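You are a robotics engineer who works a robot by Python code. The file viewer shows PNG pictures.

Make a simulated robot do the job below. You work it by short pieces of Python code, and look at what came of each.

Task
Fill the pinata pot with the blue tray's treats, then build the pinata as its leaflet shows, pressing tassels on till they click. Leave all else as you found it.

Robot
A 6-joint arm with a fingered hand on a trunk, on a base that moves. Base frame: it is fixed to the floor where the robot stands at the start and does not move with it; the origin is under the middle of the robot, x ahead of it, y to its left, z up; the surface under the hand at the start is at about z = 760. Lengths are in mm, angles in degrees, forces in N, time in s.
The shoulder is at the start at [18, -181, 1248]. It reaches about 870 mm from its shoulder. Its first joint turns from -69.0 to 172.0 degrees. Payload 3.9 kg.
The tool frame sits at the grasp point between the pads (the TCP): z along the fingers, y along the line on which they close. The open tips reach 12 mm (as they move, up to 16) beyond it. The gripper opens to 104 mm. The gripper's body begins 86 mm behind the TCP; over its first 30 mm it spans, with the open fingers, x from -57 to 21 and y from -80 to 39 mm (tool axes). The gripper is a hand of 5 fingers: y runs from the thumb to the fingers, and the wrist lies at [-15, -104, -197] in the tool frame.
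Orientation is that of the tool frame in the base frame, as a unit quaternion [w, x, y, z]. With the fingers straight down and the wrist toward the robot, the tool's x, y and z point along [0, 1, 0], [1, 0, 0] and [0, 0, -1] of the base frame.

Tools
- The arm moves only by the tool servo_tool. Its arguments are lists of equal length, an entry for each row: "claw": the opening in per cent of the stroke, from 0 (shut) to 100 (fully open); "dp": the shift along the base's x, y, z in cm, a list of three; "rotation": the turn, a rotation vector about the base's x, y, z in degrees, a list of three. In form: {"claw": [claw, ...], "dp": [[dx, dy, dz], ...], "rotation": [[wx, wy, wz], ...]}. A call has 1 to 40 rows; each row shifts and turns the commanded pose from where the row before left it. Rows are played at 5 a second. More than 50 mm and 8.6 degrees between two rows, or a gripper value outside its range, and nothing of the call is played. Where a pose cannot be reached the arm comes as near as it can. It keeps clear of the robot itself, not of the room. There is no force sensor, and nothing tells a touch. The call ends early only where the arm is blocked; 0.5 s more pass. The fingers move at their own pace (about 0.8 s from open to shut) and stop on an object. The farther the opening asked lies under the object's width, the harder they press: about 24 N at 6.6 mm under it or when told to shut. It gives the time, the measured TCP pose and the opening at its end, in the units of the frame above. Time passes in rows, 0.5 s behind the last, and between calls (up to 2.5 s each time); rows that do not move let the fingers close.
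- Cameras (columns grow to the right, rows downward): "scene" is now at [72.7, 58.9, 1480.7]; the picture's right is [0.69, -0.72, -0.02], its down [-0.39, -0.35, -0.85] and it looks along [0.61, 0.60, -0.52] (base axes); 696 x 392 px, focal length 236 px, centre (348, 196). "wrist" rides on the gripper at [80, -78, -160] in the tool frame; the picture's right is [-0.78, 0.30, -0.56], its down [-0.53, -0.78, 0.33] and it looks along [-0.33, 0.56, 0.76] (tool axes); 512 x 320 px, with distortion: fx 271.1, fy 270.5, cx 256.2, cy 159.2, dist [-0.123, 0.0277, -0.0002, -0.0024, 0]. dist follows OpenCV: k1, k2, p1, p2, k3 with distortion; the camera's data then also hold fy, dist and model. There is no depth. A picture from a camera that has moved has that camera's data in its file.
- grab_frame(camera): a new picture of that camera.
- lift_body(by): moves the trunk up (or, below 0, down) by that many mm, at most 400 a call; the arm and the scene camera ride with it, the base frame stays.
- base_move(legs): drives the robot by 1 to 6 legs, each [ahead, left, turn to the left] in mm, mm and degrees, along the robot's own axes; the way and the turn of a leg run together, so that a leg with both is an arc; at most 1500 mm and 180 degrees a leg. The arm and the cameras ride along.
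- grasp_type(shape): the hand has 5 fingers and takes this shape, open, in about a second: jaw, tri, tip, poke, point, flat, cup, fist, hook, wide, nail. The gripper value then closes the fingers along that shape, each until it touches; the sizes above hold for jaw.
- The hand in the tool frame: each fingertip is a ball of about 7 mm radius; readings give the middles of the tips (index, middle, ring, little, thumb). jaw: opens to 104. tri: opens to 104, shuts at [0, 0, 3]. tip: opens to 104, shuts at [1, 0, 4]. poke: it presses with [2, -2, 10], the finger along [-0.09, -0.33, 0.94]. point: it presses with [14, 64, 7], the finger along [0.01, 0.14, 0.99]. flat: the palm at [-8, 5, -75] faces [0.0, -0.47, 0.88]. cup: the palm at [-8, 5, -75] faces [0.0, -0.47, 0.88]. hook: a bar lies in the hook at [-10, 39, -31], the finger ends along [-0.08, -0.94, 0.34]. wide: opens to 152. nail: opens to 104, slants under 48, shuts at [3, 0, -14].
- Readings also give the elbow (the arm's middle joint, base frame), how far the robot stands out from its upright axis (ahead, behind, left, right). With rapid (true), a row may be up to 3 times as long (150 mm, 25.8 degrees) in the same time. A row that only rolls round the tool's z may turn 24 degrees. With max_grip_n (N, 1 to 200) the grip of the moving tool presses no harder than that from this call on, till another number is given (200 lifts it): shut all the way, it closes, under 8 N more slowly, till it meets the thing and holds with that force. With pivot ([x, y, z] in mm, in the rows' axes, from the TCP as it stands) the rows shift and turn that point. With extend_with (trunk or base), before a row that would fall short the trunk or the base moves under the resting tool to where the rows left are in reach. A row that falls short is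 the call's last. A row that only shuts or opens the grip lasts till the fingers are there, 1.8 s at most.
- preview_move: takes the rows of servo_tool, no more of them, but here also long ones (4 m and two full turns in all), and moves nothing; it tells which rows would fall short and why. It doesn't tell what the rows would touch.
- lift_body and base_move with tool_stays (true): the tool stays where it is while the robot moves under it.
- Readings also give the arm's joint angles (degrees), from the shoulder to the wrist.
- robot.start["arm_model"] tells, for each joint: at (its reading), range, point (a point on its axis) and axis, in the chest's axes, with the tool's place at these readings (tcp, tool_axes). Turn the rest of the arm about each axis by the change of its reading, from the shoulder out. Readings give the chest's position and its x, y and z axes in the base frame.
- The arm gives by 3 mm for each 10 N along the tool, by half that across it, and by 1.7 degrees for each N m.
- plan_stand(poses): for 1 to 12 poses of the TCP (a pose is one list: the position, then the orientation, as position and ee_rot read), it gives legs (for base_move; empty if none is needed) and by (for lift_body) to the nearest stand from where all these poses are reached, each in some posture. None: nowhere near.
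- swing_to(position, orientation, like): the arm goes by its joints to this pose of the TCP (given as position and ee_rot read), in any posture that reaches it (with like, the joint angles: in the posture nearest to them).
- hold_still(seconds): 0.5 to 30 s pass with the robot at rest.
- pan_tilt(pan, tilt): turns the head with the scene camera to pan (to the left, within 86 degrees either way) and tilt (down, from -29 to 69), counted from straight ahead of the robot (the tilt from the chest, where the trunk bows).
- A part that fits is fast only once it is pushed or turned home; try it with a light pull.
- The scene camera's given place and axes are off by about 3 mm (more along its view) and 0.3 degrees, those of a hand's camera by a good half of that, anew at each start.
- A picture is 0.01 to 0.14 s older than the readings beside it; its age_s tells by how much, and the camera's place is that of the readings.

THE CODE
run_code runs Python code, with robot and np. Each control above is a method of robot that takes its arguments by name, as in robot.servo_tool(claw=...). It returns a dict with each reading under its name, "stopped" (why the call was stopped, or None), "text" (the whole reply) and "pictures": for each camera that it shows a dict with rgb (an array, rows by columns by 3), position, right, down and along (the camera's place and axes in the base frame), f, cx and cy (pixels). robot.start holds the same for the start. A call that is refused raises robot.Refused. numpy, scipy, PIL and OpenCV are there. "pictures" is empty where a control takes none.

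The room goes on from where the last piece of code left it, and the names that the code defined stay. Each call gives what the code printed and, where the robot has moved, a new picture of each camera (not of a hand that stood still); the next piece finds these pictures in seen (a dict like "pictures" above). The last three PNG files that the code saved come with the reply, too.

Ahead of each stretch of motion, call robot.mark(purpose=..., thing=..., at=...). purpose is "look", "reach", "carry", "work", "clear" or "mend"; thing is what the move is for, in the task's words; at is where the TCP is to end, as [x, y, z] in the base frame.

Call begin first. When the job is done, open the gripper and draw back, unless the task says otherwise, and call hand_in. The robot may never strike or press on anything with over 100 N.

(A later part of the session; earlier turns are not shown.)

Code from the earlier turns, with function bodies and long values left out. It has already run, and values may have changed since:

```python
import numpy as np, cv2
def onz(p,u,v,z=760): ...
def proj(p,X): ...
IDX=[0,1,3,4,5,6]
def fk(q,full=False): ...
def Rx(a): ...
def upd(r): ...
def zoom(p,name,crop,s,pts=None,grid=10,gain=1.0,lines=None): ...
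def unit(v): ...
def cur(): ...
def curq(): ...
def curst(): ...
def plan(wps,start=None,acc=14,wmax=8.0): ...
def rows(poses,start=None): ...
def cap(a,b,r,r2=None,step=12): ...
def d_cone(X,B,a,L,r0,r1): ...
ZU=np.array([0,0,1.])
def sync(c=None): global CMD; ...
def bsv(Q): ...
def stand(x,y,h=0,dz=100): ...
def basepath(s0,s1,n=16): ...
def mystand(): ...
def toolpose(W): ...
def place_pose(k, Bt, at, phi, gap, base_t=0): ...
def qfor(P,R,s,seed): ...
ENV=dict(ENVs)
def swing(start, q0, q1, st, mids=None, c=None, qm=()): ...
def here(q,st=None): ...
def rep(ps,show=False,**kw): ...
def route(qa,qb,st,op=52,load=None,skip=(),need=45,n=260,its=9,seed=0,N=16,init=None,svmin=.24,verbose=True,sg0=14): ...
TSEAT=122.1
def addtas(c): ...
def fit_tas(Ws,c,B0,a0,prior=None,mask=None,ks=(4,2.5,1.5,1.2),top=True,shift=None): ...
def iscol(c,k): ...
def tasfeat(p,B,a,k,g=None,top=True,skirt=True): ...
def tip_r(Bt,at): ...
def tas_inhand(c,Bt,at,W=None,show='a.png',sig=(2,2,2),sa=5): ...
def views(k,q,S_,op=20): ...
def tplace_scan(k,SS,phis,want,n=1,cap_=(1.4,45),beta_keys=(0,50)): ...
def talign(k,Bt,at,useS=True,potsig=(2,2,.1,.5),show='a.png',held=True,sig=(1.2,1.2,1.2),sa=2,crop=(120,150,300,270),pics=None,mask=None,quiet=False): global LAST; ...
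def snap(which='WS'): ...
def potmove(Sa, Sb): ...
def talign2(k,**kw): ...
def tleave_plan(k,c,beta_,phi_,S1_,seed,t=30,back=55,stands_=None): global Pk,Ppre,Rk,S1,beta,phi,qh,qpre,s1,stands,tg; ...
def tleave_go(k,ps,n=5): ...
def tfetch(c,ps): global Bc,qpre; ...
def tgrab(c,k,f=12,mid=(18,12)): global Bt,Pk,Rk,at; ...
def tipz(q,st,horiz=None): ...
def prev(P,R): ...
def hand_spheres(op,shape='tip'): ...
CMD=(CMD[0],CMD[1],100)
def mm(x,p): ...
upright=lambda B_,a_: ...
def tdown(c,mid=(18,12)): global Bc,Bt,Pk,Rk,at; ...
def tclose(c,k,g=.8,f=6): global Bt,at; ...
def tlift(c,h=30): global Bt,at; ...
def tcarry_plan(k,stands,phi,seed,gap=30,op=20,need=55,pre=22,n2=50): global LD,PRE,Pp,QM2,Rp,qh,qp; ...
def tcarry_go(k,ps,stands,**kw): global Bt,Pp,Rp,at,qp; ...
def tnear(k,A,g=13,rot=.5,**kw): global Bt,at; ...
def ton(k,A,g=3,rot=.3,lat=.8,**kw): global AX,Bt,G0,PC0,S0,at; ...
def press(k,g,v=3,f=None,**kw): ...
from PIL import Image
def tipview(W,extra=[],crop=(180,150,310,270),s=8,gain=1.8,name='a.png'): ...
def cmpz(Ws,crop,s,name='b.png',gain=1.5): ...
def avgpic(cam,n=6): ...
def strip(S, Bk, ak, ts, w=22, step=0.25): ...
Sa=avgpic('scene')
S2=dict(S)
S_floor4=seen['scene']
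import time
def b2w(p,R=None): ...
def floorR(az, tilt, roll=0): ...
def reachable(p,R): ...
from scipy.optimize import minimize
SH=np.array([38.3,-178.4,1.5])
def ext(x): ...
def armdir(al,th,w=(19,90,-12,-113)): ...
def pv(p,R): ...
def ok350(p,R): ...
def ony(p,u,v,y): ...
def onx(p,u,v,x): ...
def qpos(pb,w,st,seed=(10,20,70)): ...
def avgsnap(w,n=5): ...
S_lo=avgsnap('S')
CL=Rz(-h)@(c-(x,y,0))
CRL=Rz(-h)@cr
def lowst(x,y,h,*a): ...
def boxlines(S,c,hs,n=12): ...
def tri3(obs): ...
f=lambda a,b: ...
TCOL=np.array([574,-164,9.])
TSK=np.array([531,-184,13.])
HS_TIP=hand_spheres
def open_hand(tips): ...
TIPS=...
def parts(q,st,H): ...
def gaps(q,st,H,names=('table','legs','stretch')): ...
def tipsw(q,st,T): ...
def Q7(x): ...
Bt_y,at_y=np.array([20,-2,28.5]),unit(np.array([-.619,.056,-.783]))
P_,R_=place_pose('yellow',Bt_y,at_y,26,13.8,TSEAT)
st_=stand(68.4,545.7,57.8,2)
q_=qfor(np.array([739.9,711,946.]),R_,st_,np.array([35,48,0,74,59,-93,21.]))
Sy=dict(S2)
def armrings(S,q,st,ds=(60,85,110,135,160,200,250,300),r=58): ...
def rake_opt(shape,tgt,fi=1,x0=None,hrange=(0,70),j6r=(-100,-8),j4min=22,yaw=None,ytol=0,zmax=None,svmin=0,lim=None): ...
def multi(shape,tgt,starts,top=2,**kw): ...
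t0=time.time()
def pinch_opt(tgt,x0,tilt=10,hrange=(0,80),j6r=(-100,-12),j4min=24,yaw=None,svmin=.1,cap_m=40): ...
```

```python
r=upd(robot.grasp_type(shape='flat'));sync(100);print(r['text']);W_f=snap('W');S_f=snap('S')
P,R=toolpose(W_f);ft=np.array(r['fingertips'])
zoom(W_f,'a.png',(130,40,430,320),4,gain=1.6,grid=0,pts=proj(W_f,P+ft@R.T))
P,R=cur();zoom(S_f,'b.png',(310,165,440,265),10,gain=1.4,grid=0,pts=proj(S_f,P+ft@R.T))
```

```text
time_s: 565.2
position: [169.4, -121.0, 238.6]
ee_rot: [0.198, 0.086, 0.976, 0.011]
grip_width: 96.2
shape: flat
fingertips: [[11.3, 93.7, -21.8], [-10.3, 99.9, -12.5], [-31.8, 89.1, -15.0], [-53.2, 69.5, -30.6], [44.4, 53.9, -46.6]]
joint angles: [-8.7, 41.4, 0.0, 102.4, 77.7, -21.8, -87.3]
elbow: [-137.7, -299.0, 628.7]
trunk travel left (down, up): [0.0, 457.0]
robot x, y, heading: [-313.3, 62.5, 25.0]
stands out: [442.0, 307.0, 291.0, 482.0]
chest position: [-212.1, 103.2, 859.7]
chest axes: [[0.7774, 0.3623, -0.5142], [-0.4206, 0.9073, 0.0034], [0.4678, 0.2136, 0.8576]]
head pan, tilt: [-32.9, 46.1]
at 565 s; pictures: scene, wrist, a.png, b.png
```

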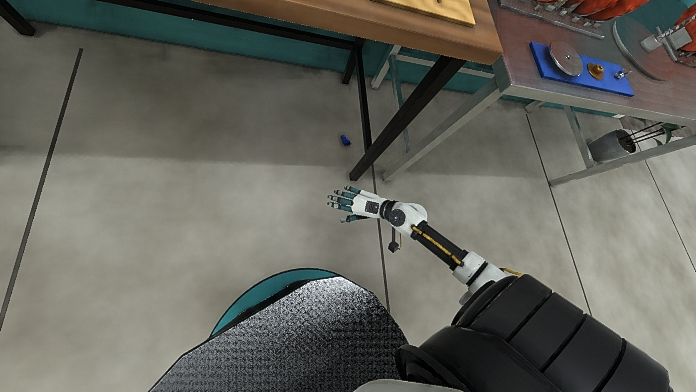

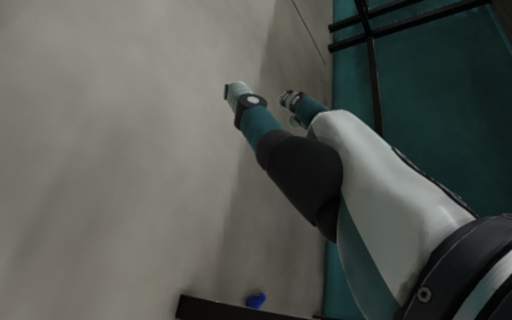

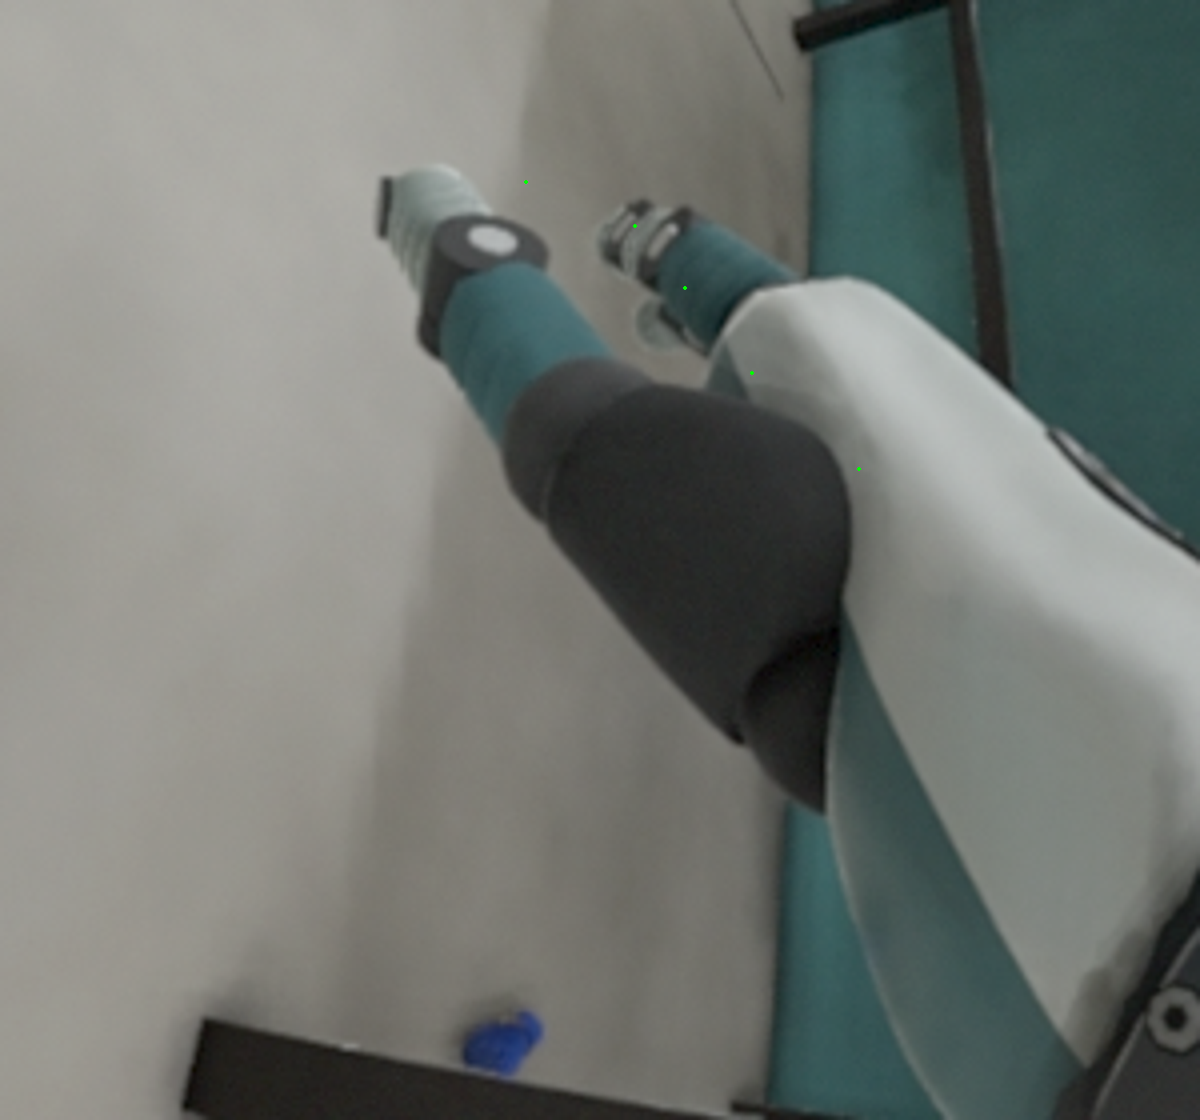

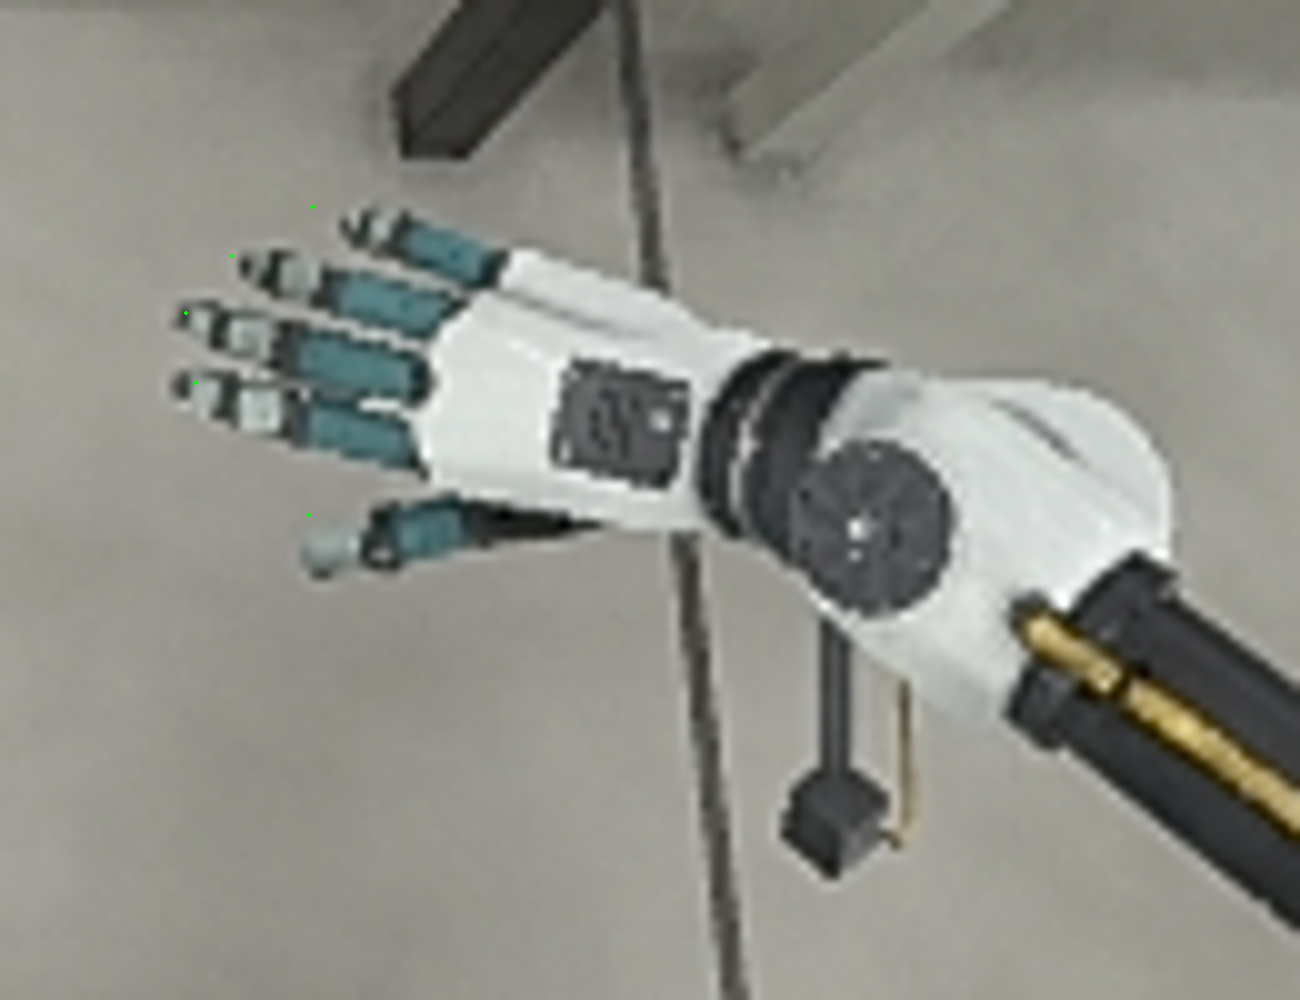

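```python
import re,json
def tips_now():
    a=robot.preview_move(claw=[float(CMD[2])],dp=[[0,0,0]],rotation=[[0,0,0]]);t=a['text'];k=[k for k in a if 'fingertips' in k][0];return np.array(a[k],float)
tw=tips_now();P,R=cur();print(((tw-P)@R).round(1))
g=robot.grab_frame(camera='wrist');print([k for k in g],g['text'][:400])
```

```text
[[ 11.2  94.2 -22.2]
 [-10.4  99.1 -12.9]
 [-31.9  89.6 -15.4]
 [-54.1  69.  -30.1]
 [ 45.7  53.4 -45.6]]
['stopped', 'text', 'taken', 'pictures'] taken
at 565 s; pictures: scene, wrist
```

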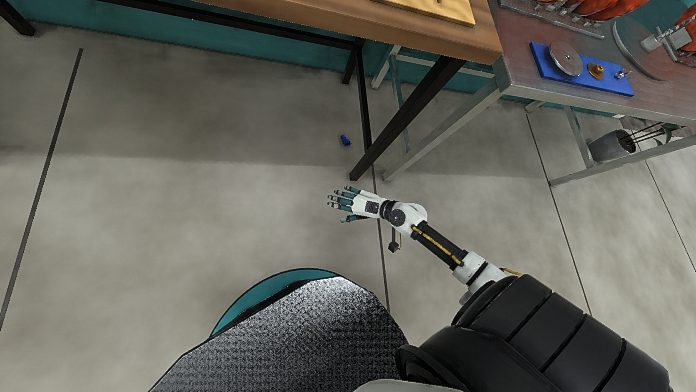

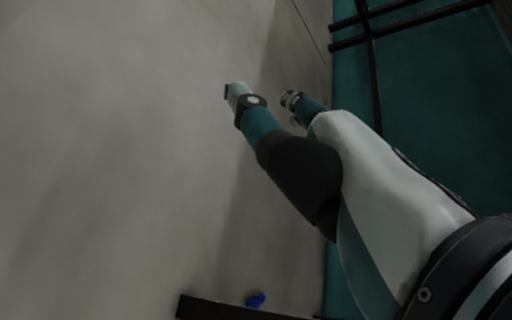

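```python
r=upd(robot.hold_still(seconds=.5));print(r['fingertips'],r['grip_width'],r['time_s']);W_f=snap('W');S_f=snap('S')
P,R=toolpose(W_f);ft=np.array(r['fingertips'])
a=zoom(W_f,None,(200,60,360,200),6,gain=1.6,grid=0,pts=proj(W_f,P+ft@R.T))
P,R=cur();b=zoom(S_f,None,(320,175,404,245),12,gain=1.4,grid=0,pts=proj(S_f,P+ft@R.T));Image.fromarray(np.hstack([np.array(a),np.array(b)])).save('a.png')
```

```text
[[10.9, 95.4, -24.5], [-10.3, 105.0, -18.7], [-32.0, 97.2, -24.0], [-54.6, 74.8, -37.2], [40.9, 57.8, -47.4]] 96.2 565.7
at 566 s; pictures: scene, wrist, a.png
```

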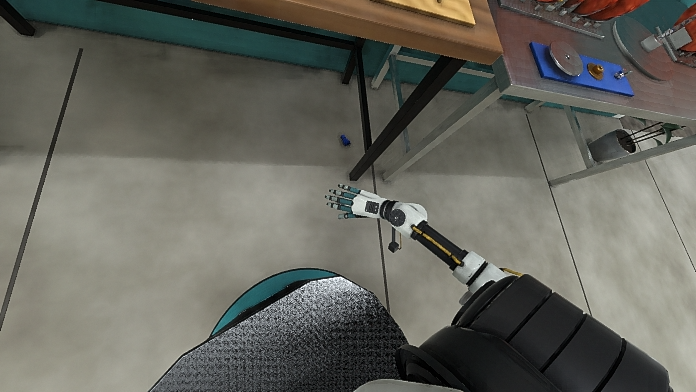

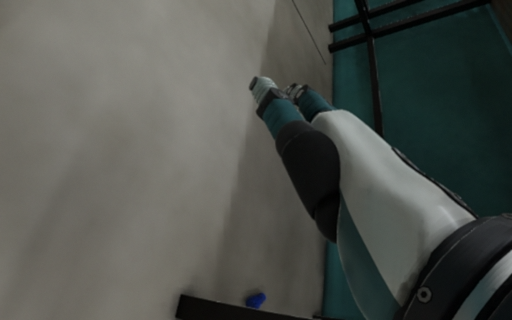

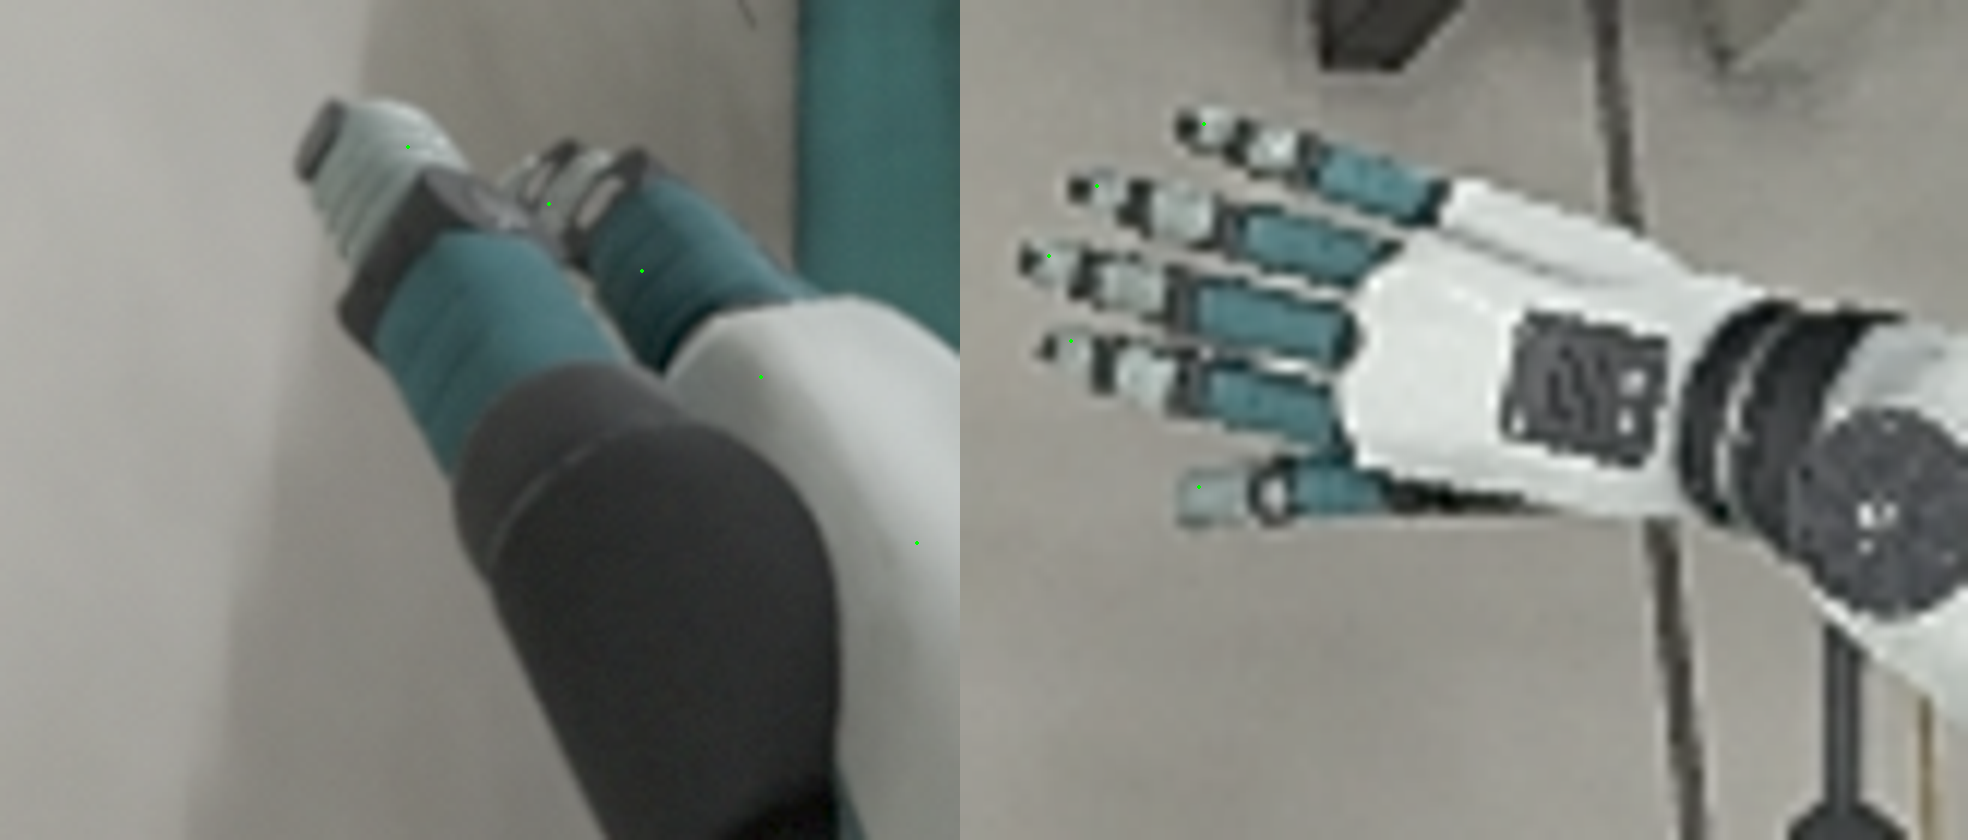

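```python
TIPS['flat']=ft.tolist()
def flat_hand():
    S=[]
    for t,x,L in zip(ft[:4],(9,-10,-28,-44),(76,84,78,62)):
        kn=t-L*np.array([0,.88,.47]);kn[0]=x;S+=[cap(t,kn,7.3,9.5,6),cap(kn,[x*.8-3,-35,-108],13,20,10)]
    S+=[cap(ft[4],[32,15,-68],8.5,11,6),cap([32,15,-68],[15,-35,-100],13,20,8)]
    S+=[cap([-15,-45,-118],[-15,-104,-197],34,40),cap([20,-85,-175],[80,-82,-168],13,13),np.array([[83,-82,-168,24]])]
    return np.vstack(S)
HF=flat_hand();hand_spheres=lambda op=0,shape=None:HF
def tas_d(X,col=None,sk=None,r1=12):
    col=TCOL if col is None else col;sk=TSK if sk is None else sk
    a=unit(sk-col);return d_cone(X,col,a,48,9,r1)
def rake2(tgt,x0,yaw,j4min=32,svmin=.12,hr=(10,60),tc=3):
    T=ft
    def un(x): return Q7(x[3:9]),lowst(*x[:3])
    def cons(x):
        q,st=un(x);g=gaps(q,st,HF[::2]);t=tipsw(q,st,T);p,R=here(q,st)
        d=t[0]-t[2];e=(np.degrees(np.arctan2(d[1],d[0]))-yaw+180)%360-180
        return np.array([v-x[9] for v in g.values()]+list(t[:,2]-9)+[2-e,2+e,(bsv(q[None])[0]-svmin)*500])/10
    def eq(x):
        q,st=un(x);return (tipsw(q,st,T)[1]-tgt)/10
    r=minimize(lambda x:-x[9]/10,x0,method='SLSQP',constraints=[dict(type='ineq',fun=cons),dict(type='eq',fun=eq)],bounds=[(-300,90),(-400,500),hr,(-60,160),(-10,100),(j4min,120),(-155,155),(-100,-10),(-163,163),(-80,60)],options=dict(maxiter=120,ftol=1e-4))
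    q,st=un(r.x);t=tipsw(q,st,T);p,R=here(q,st);Hw=p+HF[:,:3]@R.T;fd=R@np.array([0,.88,.47])
    print(tgt,'yaw',yaw,'margin %.1f'%r.x[9],'ok' if np.abs(eq(r.x)).max()<.05 and cons(r.x).min()>-.05 else 'BAD','base',r.x[:3].round(),'q',q[IDX].round(),'sv %.3f'%bsv(q[None])[0],'tips',t[[0,2]].round().tolist(),'tassel %.1f'%(tas_d(Hw)-HF[:,3]).min(),'finger',fd.round(2),[k for k,v in gaps(q,st,HF).items() if v<r.x[9]+3])
    return r.x
for z in (12,17):
  x=np.array([-20,-40,36,38,11,33,10,-25,50,0.])
  for yaw in (45,60,75,90,105,115):
    x=rake2(np.array([589,-157.5,z]),x,yaw)
```

```text
[ 589.  -157.5   12. ] yaw 45 margin 7.6 ok base [ -9. -40.  37.] q [ 34.  13.  32.  21. -21.  69.] sv 0.183 tips [[599.0, -142.0, 27.0], [569.0, -170.0, 14.0]] tassel -11.0 finger [ 0.51 -0.23 -0.83] [('table', 'upper'), ('stretch', 'wrist')]
[ 589.  -157.5   12. ] yaw 60 margin 6.4 ok base [ -7. -44.  37.] q [ 34.  12.  32.  18. -24.  57.] sv 0.199 tips [[595.0, -138.0, 25.0], [573.0, -174.0, 16.0]] tassel -5.8 finger [ 0.55 -0.18 -0.82] [('table', 'upper'), ('stretch', 'wrist')]
[ 589.  -157.5   12. ] yaw 75 margin 4.8 ok base [ -5. -48.  37.] q [ 34.  12.  32.  14. -26.  45.] sv 0.209 tips [[590.0, -136.0, 23.0], [577.0, -177.0, 18.0]] tassel -0.3 finger [ 0.57 -0.12 -0.81] [('table', 'upper'), ('stretch', 'hand'), ('stretch', 'wrist')]
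[ 589.  -157.5   12. ] yaw 90 margin 2.6 ok base [ -3. -51.  38.] q [ 33.  13.  32.  10. -27.  34.] sv 0.218 tips [[584.0, -136.0, 21.0], [583.0, -179.0, 21.0]] tassel 2.7 finger [ 0.58 -0.05 -0.81] [('table', 'upper'), ('stretch', 'hand'), ('stretch', 'wrist')]
[ 589.  -157.5   12. ] yaw 105 margin -0.3 ok base [  4. -59.  37.] q [ 32.  11.  32.   0. -28.  26.] sv 0.226 tips [[579.0, -137.0, 19.0], [588.0, -178.0, 23.0]] tassel 2.3 finger [ 0.58  0.01 -0.81] [('table', 'upper'), ('legs', 'fore'), ('stretch', 'hand')]
[ 589.  -157.5   12. ] yaw 115 margin -2.9 ok base [  5. -60.  40.] q [ 30.  13.  32.  -2. -27.  21.] sv 0.224 tips [[575.0, -138.0, 17.0], [592.0, -177.0, 24.0]] tassel 2.2 finger [ 0.58  0.05 -0.81] [('table', 'upper'), ('stretch', 'hand')]
[ 589.  -157.5   17. ] yaw 45 margin 14.7 ok base [-16. -38.  37.] q [ 35.  12.  32.  16. -21.  73.] sv 0.199 tips [[599.0, -142.0, 32.0], [569.0, -170.0, 19.0]] tassel -6.6 finger [ 0.52 -0.25 -0.82] [('table', 'upper'), ('stretch', 'wrist')]
[ 589.  -157.5   17. ] yaw 60 margin 13.7 ok base [-15. -42.  37.] q [ 35.  12.  32.  14. -24.  60.] sv 0.210 tips [[595.0, -138.0, 30.0], [572.0, -174.0, 21.0]] tassel -2.2 finger [ 0.55 -0.2  -0.8 ] [('table', 'upper'), ('stretch', 'wrist')]
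[ 589.  -157.5   17. ] yaw 75 margin 12.4 ok base [-14. -45.  37.] q [ 34.  12.  32.  11. -26.  47.] sv 0.216 tips [[590.0, -136.0, 28.0], [577.0, -177.0, 24.0]] tassel 3.0 finger [ 0.58 -0.14 -0.8 ] [('table', 'upper'), ('stretch', 'hand'), ('stretch', 'wrist')]
[ 589.  -157.5   17. ] yaw 90 margin 9.8 ok base [-12. -48.  39.] q [ 33.  13.  32.   6. -27.  37.] sv 0.223 tips [[584.0, -135.0, 25.0], [583.0, -178.0, 26.0]] tassel 5.6 finger [ 0.59 -0.08 -0.8 ] [('table', 'upper'), ('stretch', 'hand')]
[ 589.  -157.5   17. ] yaw 105 margin 6.5 ok base [ -5. -56.  39.] q [ 32.  12.  32.  -3. -29.  30.] sv 0.226 tips [[579.0, -137.0, 23.0], [588.0, -178.0, 29.0]] tassel 5.5 finger [ 0.59 -0.02 -0.8 ] [('table', 'upper'), ('stretch', 'hand')]
[ 589.  -157.5   17. ] yaw 115 margin 4.3 ok base [ -4. -59.  40.] q [ 32.  13.  32.  -5. -30.  23.] sv 0.227 tips [[576.0, -138.0, 22.0], [592.0, -177.0, 30.0]] tassel 5.5 finger [ 0.57  0.01 -0.82] [('table', 'upper'), ('stretch', 'hand')]
at 566 s; pictures: none, as the robot has not moved
```

```python
r=upd(robot.grasp_type(shape='wide'));r=upd(robot.hold_still(seconds=.5));sync(100);print(r['fingertips'],r['grip_width']);W_f=snap('W');S_f=snap('S')
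P,R=toolpose(W_f);ft=np.array(r['fingertips'])
a=zoom(W_f,None,(190,60,380,320),4,gain=1.6,grid=0,pts=proj(W_f,P+ft@R.T))
P,R=cur();b=zoom(S_f,None,(320,170,400,250),13,gain=1.4,grid=0,pts=proj(S_f,P+ft@R.T));Image.fromarray(np.hstack([np.array(a),np.array(b)])).save('a.png')
```

```text
[[5.6, 82.1, -14.2], [-11.3, 82.8, -13.6], [-28.4, 85.0, -16.4], [-46.4, 78.5, -38.7], [-0.3, -84.4, -14.8]] 152.0
at 567 s; pictures: scene, wrist, a.png
```

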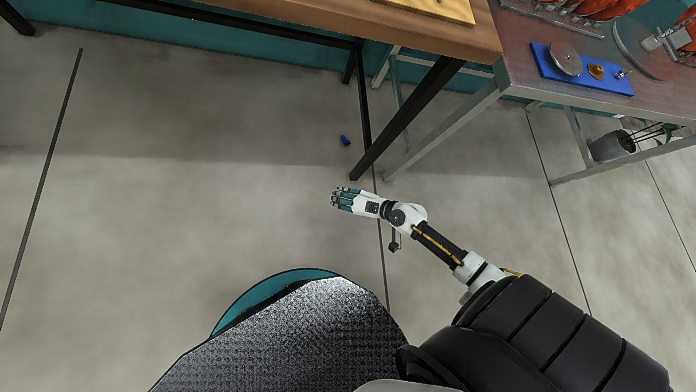

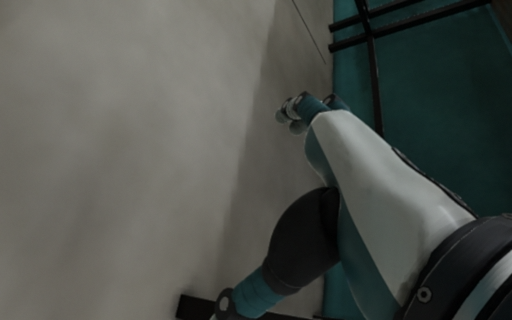

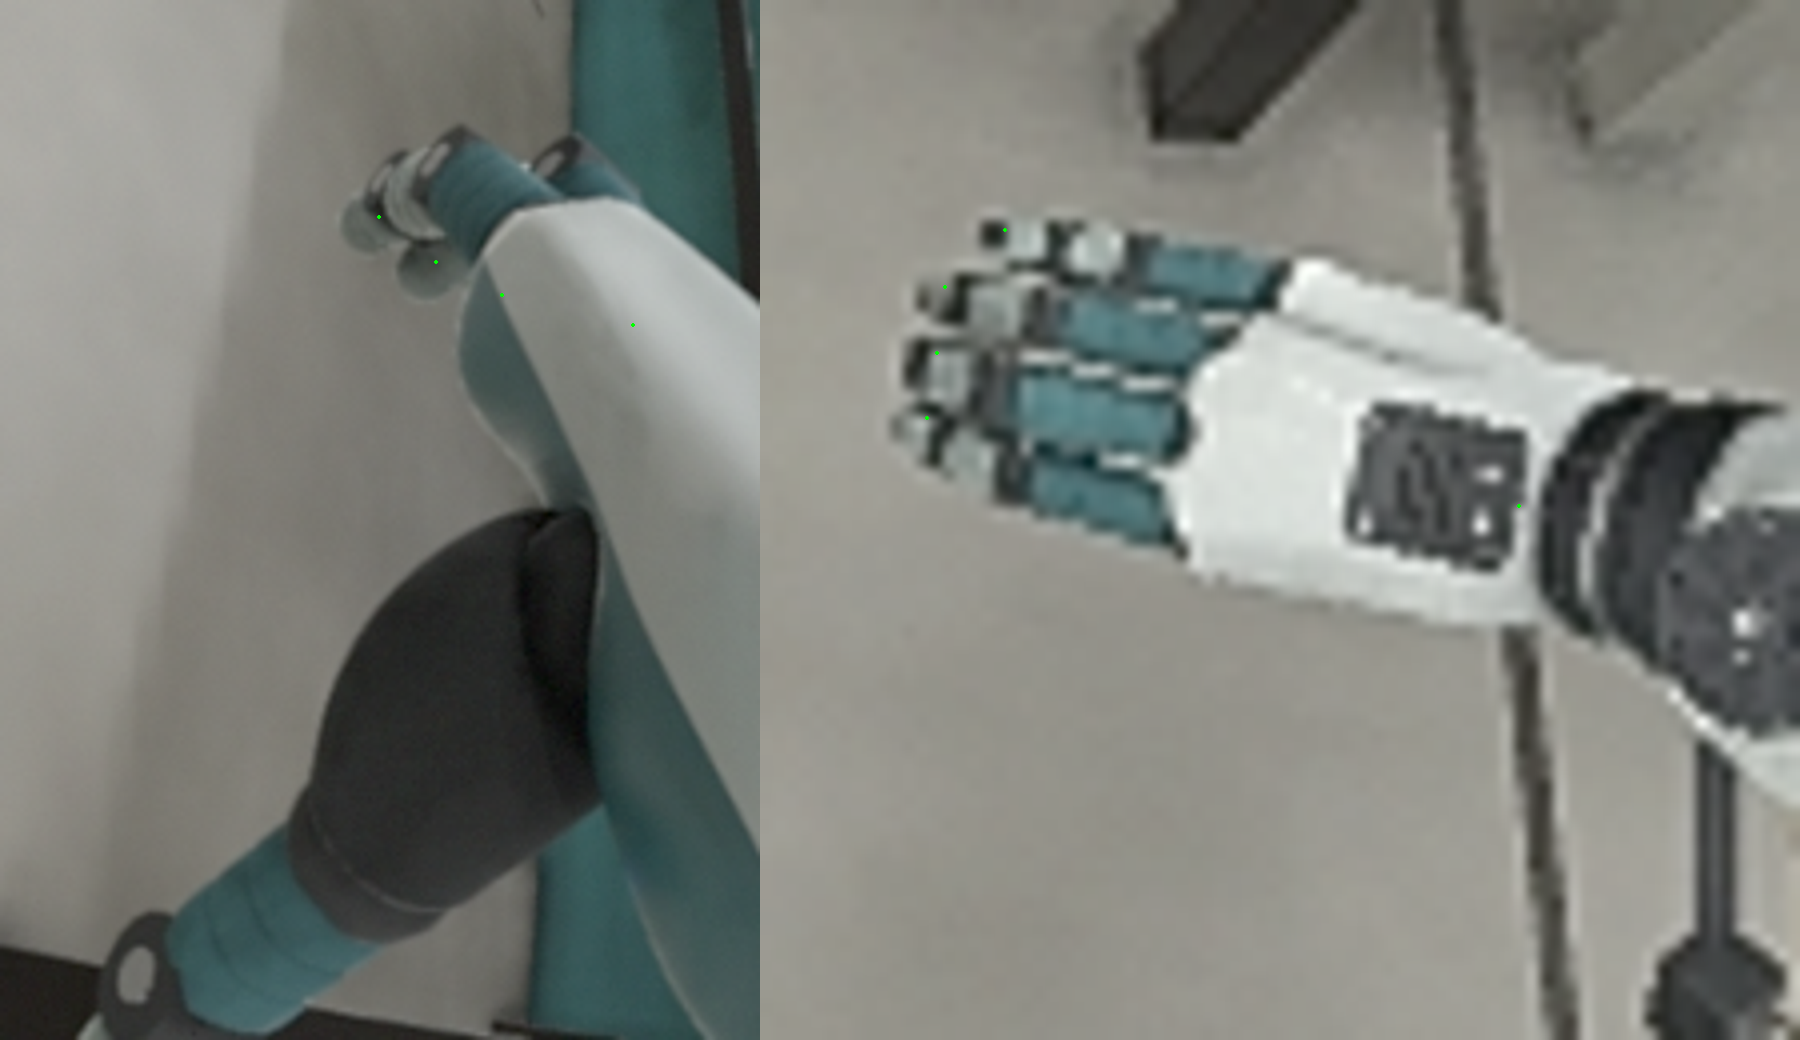

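```python
FW=ft.copy();TIPS['wide']=ft.tolist()
def wide_hand():
    S=[]
    for t,x,b in zip(FW[:4],(10,-10,-28,-43),(8,17,10,2)):
        kn=np.array([x,30 if x>-40 else 22,-60 if x>-40 else -66.]);d=t-kn;n=unit(np.array([0,d[2],-d[1]]));mid=kn+d*.5+n*b
        S+=[cap(t,mid,7.3,9,6),cap(mid,kn,9,10,6),cap(kn,[x*.8-3,-35,-108],13,20,10)]
    S+=[cap(FW[4],[5,-62,-55],8.5,12,6),cap([5,-62,-55],[8,-40,-95],13,20,8)]
    S+=[cap([-15,-45,-118],[-15,-104,-197],34,40),cap([20,-85,-175],[80,-82,-168],13,13),np.array([[83,-82,-168,24]])]
    return np.vstack(S)
HW=wide_hand();hand_spheres=lambda op=0,shape=None:HW
GV=FW[:2].mean(0)
def groove_opt(tgt,x0,yaw,ytol=2,lev=1.5,j4min=32,svmin=.14,hr=(10,60),fix=None,cap_m=60,verbose=True):
    def un(x): return Q7(x[3:9]),lowst(*x[:3])
    def cons(x):
        q,st=un(x);g=gaps(q,st,HW[::2]);t=tipsw(q,st,FW)
        d=t[0]-t[1];e=(np.degrees(np.arctan2(d[1],d[0]))-yaw+180)%360-180
        return np.array([v-x[9] for v in g.values()]+[t[4,2]-18,ytol-e,ytol+e,(lev-d[2])*5,(lev+d[2])*5,(bsv(q[None])[0]-svmin)*500])/10
    def eq(x):
        q,st=un(x);return (tipsw(q,st,[GV])[0]-tgt)/10
    bb=[(-300,90),(-400,500),hr] if fix is None else [(v-.01,v+.01) for v in fix]
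    r=minimize(lambda x:-x[9]/10,x0,method='SLSQP',constraints=[dict(type='ineq',fun=cons),dict(type='eq',fun=eq)],bounds=bb+[(-60,160),(-10,100),(j4min,120),(-155,155),(-100,-10),(-163,163),(-80,cap_m)],options=dict(maxiter=120,ftol=1e-4))
    q,st=un(r.x);t=tipsw(q,st,FW);p,R=here(q,st)
    if verbose: print(np.round(tgt),'yaw',yaw,'margin %.1f'%r.x[9],'ok' if np.abs(eq(r.x)).max()<.05 and cons(r.x).min()>-.05 else 'BAD','base',r.x[:3].round(),'q',q[IDX].round(),'sv %.3f'%bsv(q[None])[0],'z',t[:,2].round(),'toolz',R[:,2].round(2),{k[0][:3]+'/'+k[1]:round(v) for k,v in gaps(q,st,HW).items() if v<r.x[9]+15})
    return r.x
ta=unit((TSK-TCOL)*(1,1,0))
for tt in (22,30,36):
  x=np.array([-20,-40,36,36,11,33,10,-25,40,0.]);tg_=TCOL+tt*ta;tg_[2]=26
  for yaw in (85,100,115): x=groove_opt(tg_,x,yaw)
```

```text
[ 554. -173.   26.] yaw 85 margin 8.5 ok base [ -8. -38.  51.] q [ 20.  16.  32.  -9. -20.  70.] sv 0.186 z [25. 27. 31. 56. 82.] toolz [-0.35 -0.08 -0.93] {'tab/upper': 9, 'leg/fore': 18, 'str/hand': 8, 'str/wrist': 18}
[ 554. -173.   26.] yaw 100 margin -7.5 ok base [  4. -48.  34.] q [ 39.  12.  32.   8. -46.  18.] sv 0.216 z [ 25.  27.  30.  54. 132.] toolz [-0.62 -0.19 -0.76] {'tab/upper': -8, 'leg/fore': -2, 'leg/upper': -2, 'str/hand': -8}
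[ 554. -173.   26.] yaw 115 margin -13.0 ok base [  7. -50.  35.] q [ 38.  14.  32.   9. -46.   4.] sv 0.213 z [ 25.  27.  30.  53. 137.] toolz [-0.58 -0.36 -0.73] {'tab/upper': -13, 'leg/fore': -6, 'leg/upper': -6, 'str/hand': -13}
[ 547. -177.   26.] yaw 85 margin 5.3 ok base [ -5. -37.  52.] q [ 17.  16.  32. -13. -18.  76.] sv 0.159 z [25. 27. 31. 56. 80.] toolz [-0.34 -0.08 -0.94] {'tab/upper': 8, 'leg/fore': 18, 'str/hand': 5, 'str/wrist': 16}
[ 547. -177.   26.] yaw 100 margin -9.8 ok base [ 10. -41.  31.] q [ 39.  11.  32.   7. -49.  16.] sv 0.218 z [ 25.  27.  30.  53. 137.] toolz [-0.65 -0.19 -0.74] {'tab/upper': -10, 'leg/fore': -2, 'leg/upper': -2, 'str/hand': -10}
[ 547. -177.   26.] yaw 115 margin -13.9 ok base [ 12. -42.  33.] q [ 39.  13.  32.   7. -49.   3.] sv 0.218 z [ 25.  27.  30.  53. 142.] toolz [-0.6  -0.36 -0.71] {'tab/upper': -14, 'leg/fore': -4, 'leg/upper': -4, 'str/hand': -14}
[ 541. -179.   26.] yaw 85 margin 2.2 ok base [-27. -36.  40.] q [ 28.  13.  32. -10. -25.  57.] sv 0.210 z [25. 27. 31. 56. 86.] toolz [-0.37 -0.07 -0.92] {'str/hand': 1, 'str/wrist': 13}
[ 541. -179.   26.] yaw 100 margin -11.6 ok base [  0. -40.  38.] q [ 36.  17.  32.  17. -49.  16.] sv 0.198 z [ 25.  27.  30.  53. 140.] toolz [-0.67 -0.19 -0.72] {'tab/upper': -12, 'leg/fore': 2, 'leg/upper': 2, 'str/hand': -12}
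[ 541. -179.   26.] yaw 115 margin -14.9 ok base [  2. -41.  40.] q [ 35.  18.  32.  16. -48.   3.] sv 0.199 z [ 25.  27.  30.  52. 144.] toolz [-0.62 -0.37 -0.69] {'tab/upper': -15, 'str/hand': -15}
at 567 s; pictures: none, as the robot has not moved
```

```python
tn=np.array([-.42,.907,0])
for tt in (24,32):
  for lev in (4,6):
    x=np.array([-20,-40,36,36,11,33,10,-25,40,0.]);tau=np.arcsin(lev/17);tg_=TCOL+tt*ta;tg_[2]=11.5;tg_=tg_+14.7*(np.sin(tau)*tn+np.cos(tau)*ZU)
    print('t',tt,'lev',lev)
    for yaw in (85,100,115): x=groove_opt(tg_,x,yaw,lev=lev)
```

```text
t 24 lev 4
[ 551. -171.   26.] yaw 85 margin 18.2 ok base [-13. -45.  40.] q [ 30.  11.  32. -14. -30.  59.] sv 0.220 z [25. 27. 32. 58. 88.] toolz [-0.4  -0.12 -0.91] {'tab/upper': 18, 'leg/fore': 27, 'str/hand': 18, 'str/wrist': 30}
[ 551. -171.   26.] yaw 100 margin 13.8 ok base [-11. -45.  44.] q [ 26.  13.  32. -18. -27.  53.] sv 0.208 z [24. 28. 34. 61. 89.] toolz [-0.36 -0.3  -0.88] {'tab/upper': 15, 'leg/hand': 17, 'leg/fore': 23, 'str/hand': 13, 'str/wrist': 29}
[ 551. -171.   26.] yaw 115 margin 7.0 ok base [-16. -49.  45.] q [ 31.  16.  32.   1. -38.  20.] sv 0.224 z [ 24.  28.  34.  60. 122.] toolz [-0.47 -0.44 -0.76] {'tab/upper': 7, 'leg/fore': 19, 'str/hand': 7}
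t 24 lev 6
[ 550. -169.   25.] yaw 85 margin 18.3 ok base [-19. -39.  44.] q [ 28.  14.  32.  -7. -29.  58.] sv 0.224 z [24. 26. 31. 57. 90.] toolz [-0.41 -0.11 -0.91] {'tab/upper': 18, 'leg/fore': 28, 'str/hand': 18, 'str/wrist': 30}
[ 550. -169.   25.] yaw 100 margin 16.0 ok base [-11. -49.  40.] q [ 29.  11.  32. -18. -31.  47.] sv 0.222 z [23. 27. 34. 61. 94.] toolz [-0.4  -0.31 -0.87] {'tab/upper': 16, 'leg/hand': 21, 'leg/fore': 25, 'str/hand': 16}
[ 550. -169.   25.] yaw 115 margin 13.5 ok base [-10. -52.  42.] q [ 29.  12.  32. -19. -32.  35.] sv 0.225 z [ 23.  28.  35.  63. 104.] toolz [-0.36 -0.48 -0.8 ] {'tab/upper': 13, 'leg/hand': 16, 'leg/fore': 22, 'str/hand': 13}
t 32 lev 4
[ 544. -174.   26.] yaw 85 margin 19.9 ok base [-21. -38.  45.] q [ 27.  14.  32.  -9. -31.  60.] sv 0.226 z [24. 27. 33. 59. 91.] toolz [-0.42 -0.14 -0.89] {'tab/upper': 20, 'leg/fore': 32, 'str/hand': 20}
[ 544. -174.   26.] yaw 100 margin 10.7 ok base [-19. -39.  47.] q [ 24.  15.  32. -13. -26.  52.] sv 0.210 z [24. 28. 34. 61. 91.] toolz [-0.38 -0.3  -0.88] {'tab/upper': 19, 'leg/hand': 11, 'leg/fore': 26, 'str/hand': 10}
[ 544. -174.   26.] yaw 115 margin 6.6 ok base [-13. -49.  41.] q [ 34.  14.  32.  -2. -43.  18.] sv 0.229 z [ 24.  28.  33.  59. 128.] toolz [-0.51 -0.45 -0.73] {'tab/upper': 7, 'leg/fore': 18, 'str/hand': 7}
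t 32 lev 6
[ 543. -173.   25.] yaw 85 margin 21.1 ok base [-16. -44.  40.] q [ 29.  11.  32. -16. -31.  61.] sv 0.223 z [24. 27. 32. 58. 88.] toolz [-0.41 -0.14 -0.9 ] {'tab/upper': 21, 'leg/fore': 32, 'str/hand': 21, 'str/wrist': 35}
[ 543. -173.   25.] yaw 100 margin 18.3 ok base [-14. -47.  42.] q [ 29.  11.  32. -18. -33.  49.] sv 0.226 z [23. 28. 34. 62. 95.] toolz [-0.41 -0.33 -0.85] {'tab/upper': 18, 'leg/hand': 17, 'leg/fore': 29, 'str/hand': 18}
[ 543. -173.   25.] yaw 115 margin 15.4 ok base [-14. -48.  43.] q [ 29.  13.  32. -17. -35.  34.] sv 0.231 z [ 22.  28.  36.  63. 110.] toolz [-0.38 -0.51 -0.77] {'tab/upper': 15, 'leg/hand': 11, 'leg/fore': 27, 'str/hand': 15}
at 567 s; pictures: none, as the robot has not moved
```

```python
stand_hi=stand if 'stand_hi' not in globals() else stand_hi
def stand(x,y,h=0,dz=100): return lowst(x,y,h) if dz<-300 else stand_hi(x,y,h,dz)
tau=np.arcsin(3/17);TG=TCOL+27*ta;TG[2]=11.5;TG=TG+15.3*(np.sin(tau)*tn+np.cos(tau)*ZU)
xs=groove_opt(TG,np.array([-17,-42,41,29,11,32,-14,-30,59,0.]),88,lev=3,hr=(38,44))
SB=(*xs[:3].round(),-353);stB=stand(*SB);qC=Q7(xs[3:9]);PC,RC=here(qC,stB);print(SB,PC,RC.round(2),tipsw(qC,stB,FW).round())
def gp(g,R): return np.array(g,float)-R@GV
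def report(q,st,tag=''):
    g=gaps(q,st,HW);o=parts(q,st,HW);al=np.vstack([o['hand'],o['wrist'],o['fore']]);b=(st[0]-st[1]@CRL.T@CL)[:2];low=al[al[:,2]<420]
    print(tag,'q',q[IDX].round(),'sv %.2f'%bsv(q[None])[0],{k[0][:3]+'/'+k[1]:round(v) for k,v in g.items() if v<60},'base %.0f'%((np.linalg.norm(low[:,:2]-b,axis=1)-low[:,3]).min()-284),'floor %.0f'%(al[:,2]-al[:,3]).min())
for d in [(0,0,0),(0,0,25),(-20,15,50),(-50,50,80),(-70,90,100),(-40,8,0),(-80,25,0),(-110,45,0)]:
    report(qfor(gp(TG+d,RC),RC,stB,qC),stB,str(d))
```

```text
[ 548. -173.   27.] yaw 88 margin 18.0 ok base [-16. -42.  41.] q [ 29.  12.  32. -14. -30.  58.] sv 0.221 z [25. 28. 34. 60. 90.] toolz [-0.4  -0.17 -0.9 ] {'tab/upper': 19, 'leg/fore': 29, 'str/hand': 18, 'str/wrist': 32}
(np.float64(-16.0), np.float64(-42.0), np.float64(41.0), -353) [ 467.27 -160.93   44.44] [[ 0.1   0.91 -0.41]
 [ 0.97 -0.18 -0.17]
 [-0.23 -0.38 -0.9 ]] [[ 548. -168.   25.]
 [ 547. -184.   28.]
 [ 548. -201.   34.]
 [ 550. -214.   60.]
 [ 397. -144.   90.]]
(0, 0, 0) q [ 29.  12.  32. -15. -30.  58.] sv 0.22 {'tab/upper': 19, 'leg/hand': 41, 'leg/wrist': 56, 'leg/fore': 29, 'leg/upper': 43, 'str/hand': 18, 'str/wrist': 33} base 5 floor 18
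(0, 0, 25) q [ 22.  13.  48. -10. -40.  55.] sv 0.37 {'tab/upper': 29, 'leg/hand': 41, 'leg/wrist': 57, 'leg/fore': 23, 'leg/upper': 53, 'str/hand': 5, 'str/wrist': 47} base 3 floor 43
(-20, 15, 50) q [ 15.  12.  62. -11. -47.  56.] sv 0.47 {'tab/upper': 40, 'leg/hand': 53, 'leg/wrist': 56, 'leg/fore': 42, 'str/hand': 13} base 1 floor 68
(-50, 50, 80) q [ 10.   7.  75. -15. -56.  56.] sv 0.55 {'tab/upper': 49, 'str/hand': 39} base -37 floor 98
(-70, 90, 100) q [  9.   2.  81. -20. -61.  56.] sv 0.59 {'tab/upper': 54} base -57 floor 118
(-40, 8, 0) q [ 22.   9.  41. -18. -34.  62.] sv 0.29 {'tab/upper': 34, 'leg/hand': 39, 'leg/wrist': 40, 'leg/fore': 50, 'str/hand': 26, 'str/wrist': 41} base -32 floor 18
(-80, 25, 0) q [ 17.   6.  47. -24. -36.  66.] sv 0.32 {'tab/upper': 43, 'leg/hand': 25, 'leg/wrist': 47, 'str/hand': 39, 'str/wrist': 57} base -68 floor 18
(-110, 45, 0) q [ 15.   2.  50. -29. -37.  70.] sv 0.33 {'tab/upper': 48, 'leg/hand': 32, 'str/hand': 56} base -97 floor 18
at 567 s; pictures: none, as the robot has not moved
```

```python
pts=[(180+a/3-.5,170+b/3-.5) for a,b in [(92,495),(140,422),(200,368),(270,323),(330,301),(400,293),(465,311)]]
bx,by_,bh=-313.3,62.5,25
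for z in (100,200,250,300,350,400,450):
    print(z,[round(float(np.linalg.norm(onz(S_lo,u,v,z)[:2]-(bx,by_)))) for u,v in pts])
```

```text
100 [286, 282, 275, 276, 279, 285, 285]
200 [275, 278, 275, 278, 280, 283, 278]
250 [271, 276, 276, 279, 281, 283, 276]
300 [267, 274, 276, 280, 282, 282, 274]
350 [264, 273, 276, 281, 283, 282, 272]
400 [262, 273, 277, 282, 284, 282, 271]
450 [261, 273, 278, 283, 284, 282, 270]
at 567 s; pictures: none, as the robot has not moved
```

```python
def report(q,st,tag=''):
    g=gaps(q,st,HW);o=parts(q,st,HW);al=np.vstack([o['hand'],o['wrist'],o['fore']]);b=(st[0]-st[1]@CRL.T@CL)[:2];low=al[al[:,2]-al[:,3]<300]
    print(tag,'q',q[IDX].round(),'sv %.2f'%bsv(q[None])[0],{k[0][:3]+'/'+k[1]:round(v) for k,v in g.items() if v<60},'base %.0f'%((np.linalg.norm(low[:,:2]-b,axis=1)-low[:,3]).min()-284 if len(low) else 999),'floor %.0f'%(al[:,2]-al[:,3]).min())
def tocur(P,R,st):
    c,cr=curst();M=cr@st[1].T;return c+M@(P-st[0]),M@R
PA=gp(TG+(-40,50,70),RC);qA=qfor(PA,RC,stB,qC);report(qA,stB,'A')
st=curst();q0=curq();s_now=mystand();print(s_now)
for via in ([],[(-130,10,36,-353)]):
    path=[];s=s_now
    for t in via+[SB]: path+=basepath(s,t,12);s=t
    print(via,[min(gaps(qA,lowst(*s[:3]),HW).items(),key=lambda kv:kv[1]) for s in path[-8::2]],'min',min(min(gaps(qA,lowst(*s[:3]),HW).values()) for s in path))
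bxy=np.array(s_now[:2]);ENV['base']=lambda X:np.maximum(np.linalg.norm(X[:,:2]-bxy,axis=1)-284,X[:,2]-320)
qm=route(q0,qA,st,op=100,need=45,n=200,its=7)
ps=plan(swing(CMD,q0,qA,st,qm=qm));Q=rep(ps,True);del ENV['base']
more=[(*tocur(gp(TG+d,RC),RC,stB),100) for d in [(-20,25,40),(-5,10,15),(0,0,0),(0,0,-4),(-30,8,-4),(-60,16,-4)]]
print(len(ps),robot.preview_move(**rows(ps+more))['text'])
```

```text
A q [ 13.   8.  71. -15. -54.  56.] sv 0.53 {'tab/upper': 46, 'str/hand': 41} base 49 floor 88
(-313.3, 62.5, 25.0, -351.0)
[] [(('legs', 'hand'), 48.8003600842851), (('legs', 'hand'), -8.961203062372238), (('legs', 'hand'), 14.746207067143454), (('stretch', 'hand'), 35.2870518962564)] min -8.961203062372238
[(-130, 10, 36, -353)] [(('legs', 'hand'), 38.13303933061199), (('stretch', 'hand'), 44.42567641181621), (('stretch', 'hand'), 42.86734398374712), (('stretch', 'hand'), 41.65723466143891)] min 15.224466892278844
route cost 543 len 543 sv 0.23 clear [99. 92. 85. 80. 76. 75. 75. 78. 74. 70. 62. 53. 46. 40. 30. 17.]
rows 18 ikerr 0.0001 margin 28 maxdq 12 qend [ 13.   8.  71. -15. -54.  56.] clear {'base': (16, 17, 'arm')}
  sv min 0.23 j2 min 8
[[ 168 -123  235   -8   41  101   77  -22  -86]
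 [ 165 -126  228   -8   39  101   72  -23  -79]
 [ 162 -131  219   -7   36   99   64  -24  -69]
 [ 157 -135  209   -5   34   98   55  -26  -57]
 [ 153 -137  201   -4   31   97   46  -28  -46]
 [ 149 -138  196   -3   29   96   39  -30  -35]
 [ 146 -138  191   -2   27   95   32  -32  -24]
 [ 143 -138  186   -1   25   94   26  -35  -14]
 [ 141 -139  181    0   23   92   20  -37   -5]
 [ 138 -139  175    1   21   91   15  -39    4]
 [ 134 -140  168    3   19   89   10  -42   13]
 [ 130 -140  160    4   18   87    6  -44   21]
 [ 124 -139  151    6   16   84    1  -46   29]
 [ 118 -137  141    8   14   81   -3  -48   37]
 [ 110 -133  131   10   11   77   -8  -51   45]
 [ 102 -128  122   11    9   74  -12  -52   51]
 [  98 -125  117   12    8   72  -14  -54   55]
 [  95 -123  114   13    8   71  -15  -54   56]]
18 would fall short: row 24 (row 24: the arm would meet the robot's body; short by 5.0 mm and 0.0 degrees; no clear posture reaches the last pose from here; with extend_with the robot looks for a place from which the rows are in reach)
fingertips at the last pose, as now bent (base frame): [[143.0, -179.0, 21.0], [137.0, -195.0, 24.0], [134.0, -210.0, 31.0], [131.0, -223.0, 56.0], [4.0, -114.0, 86.0]]
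at 567 s; pictures: scene, wrist
```

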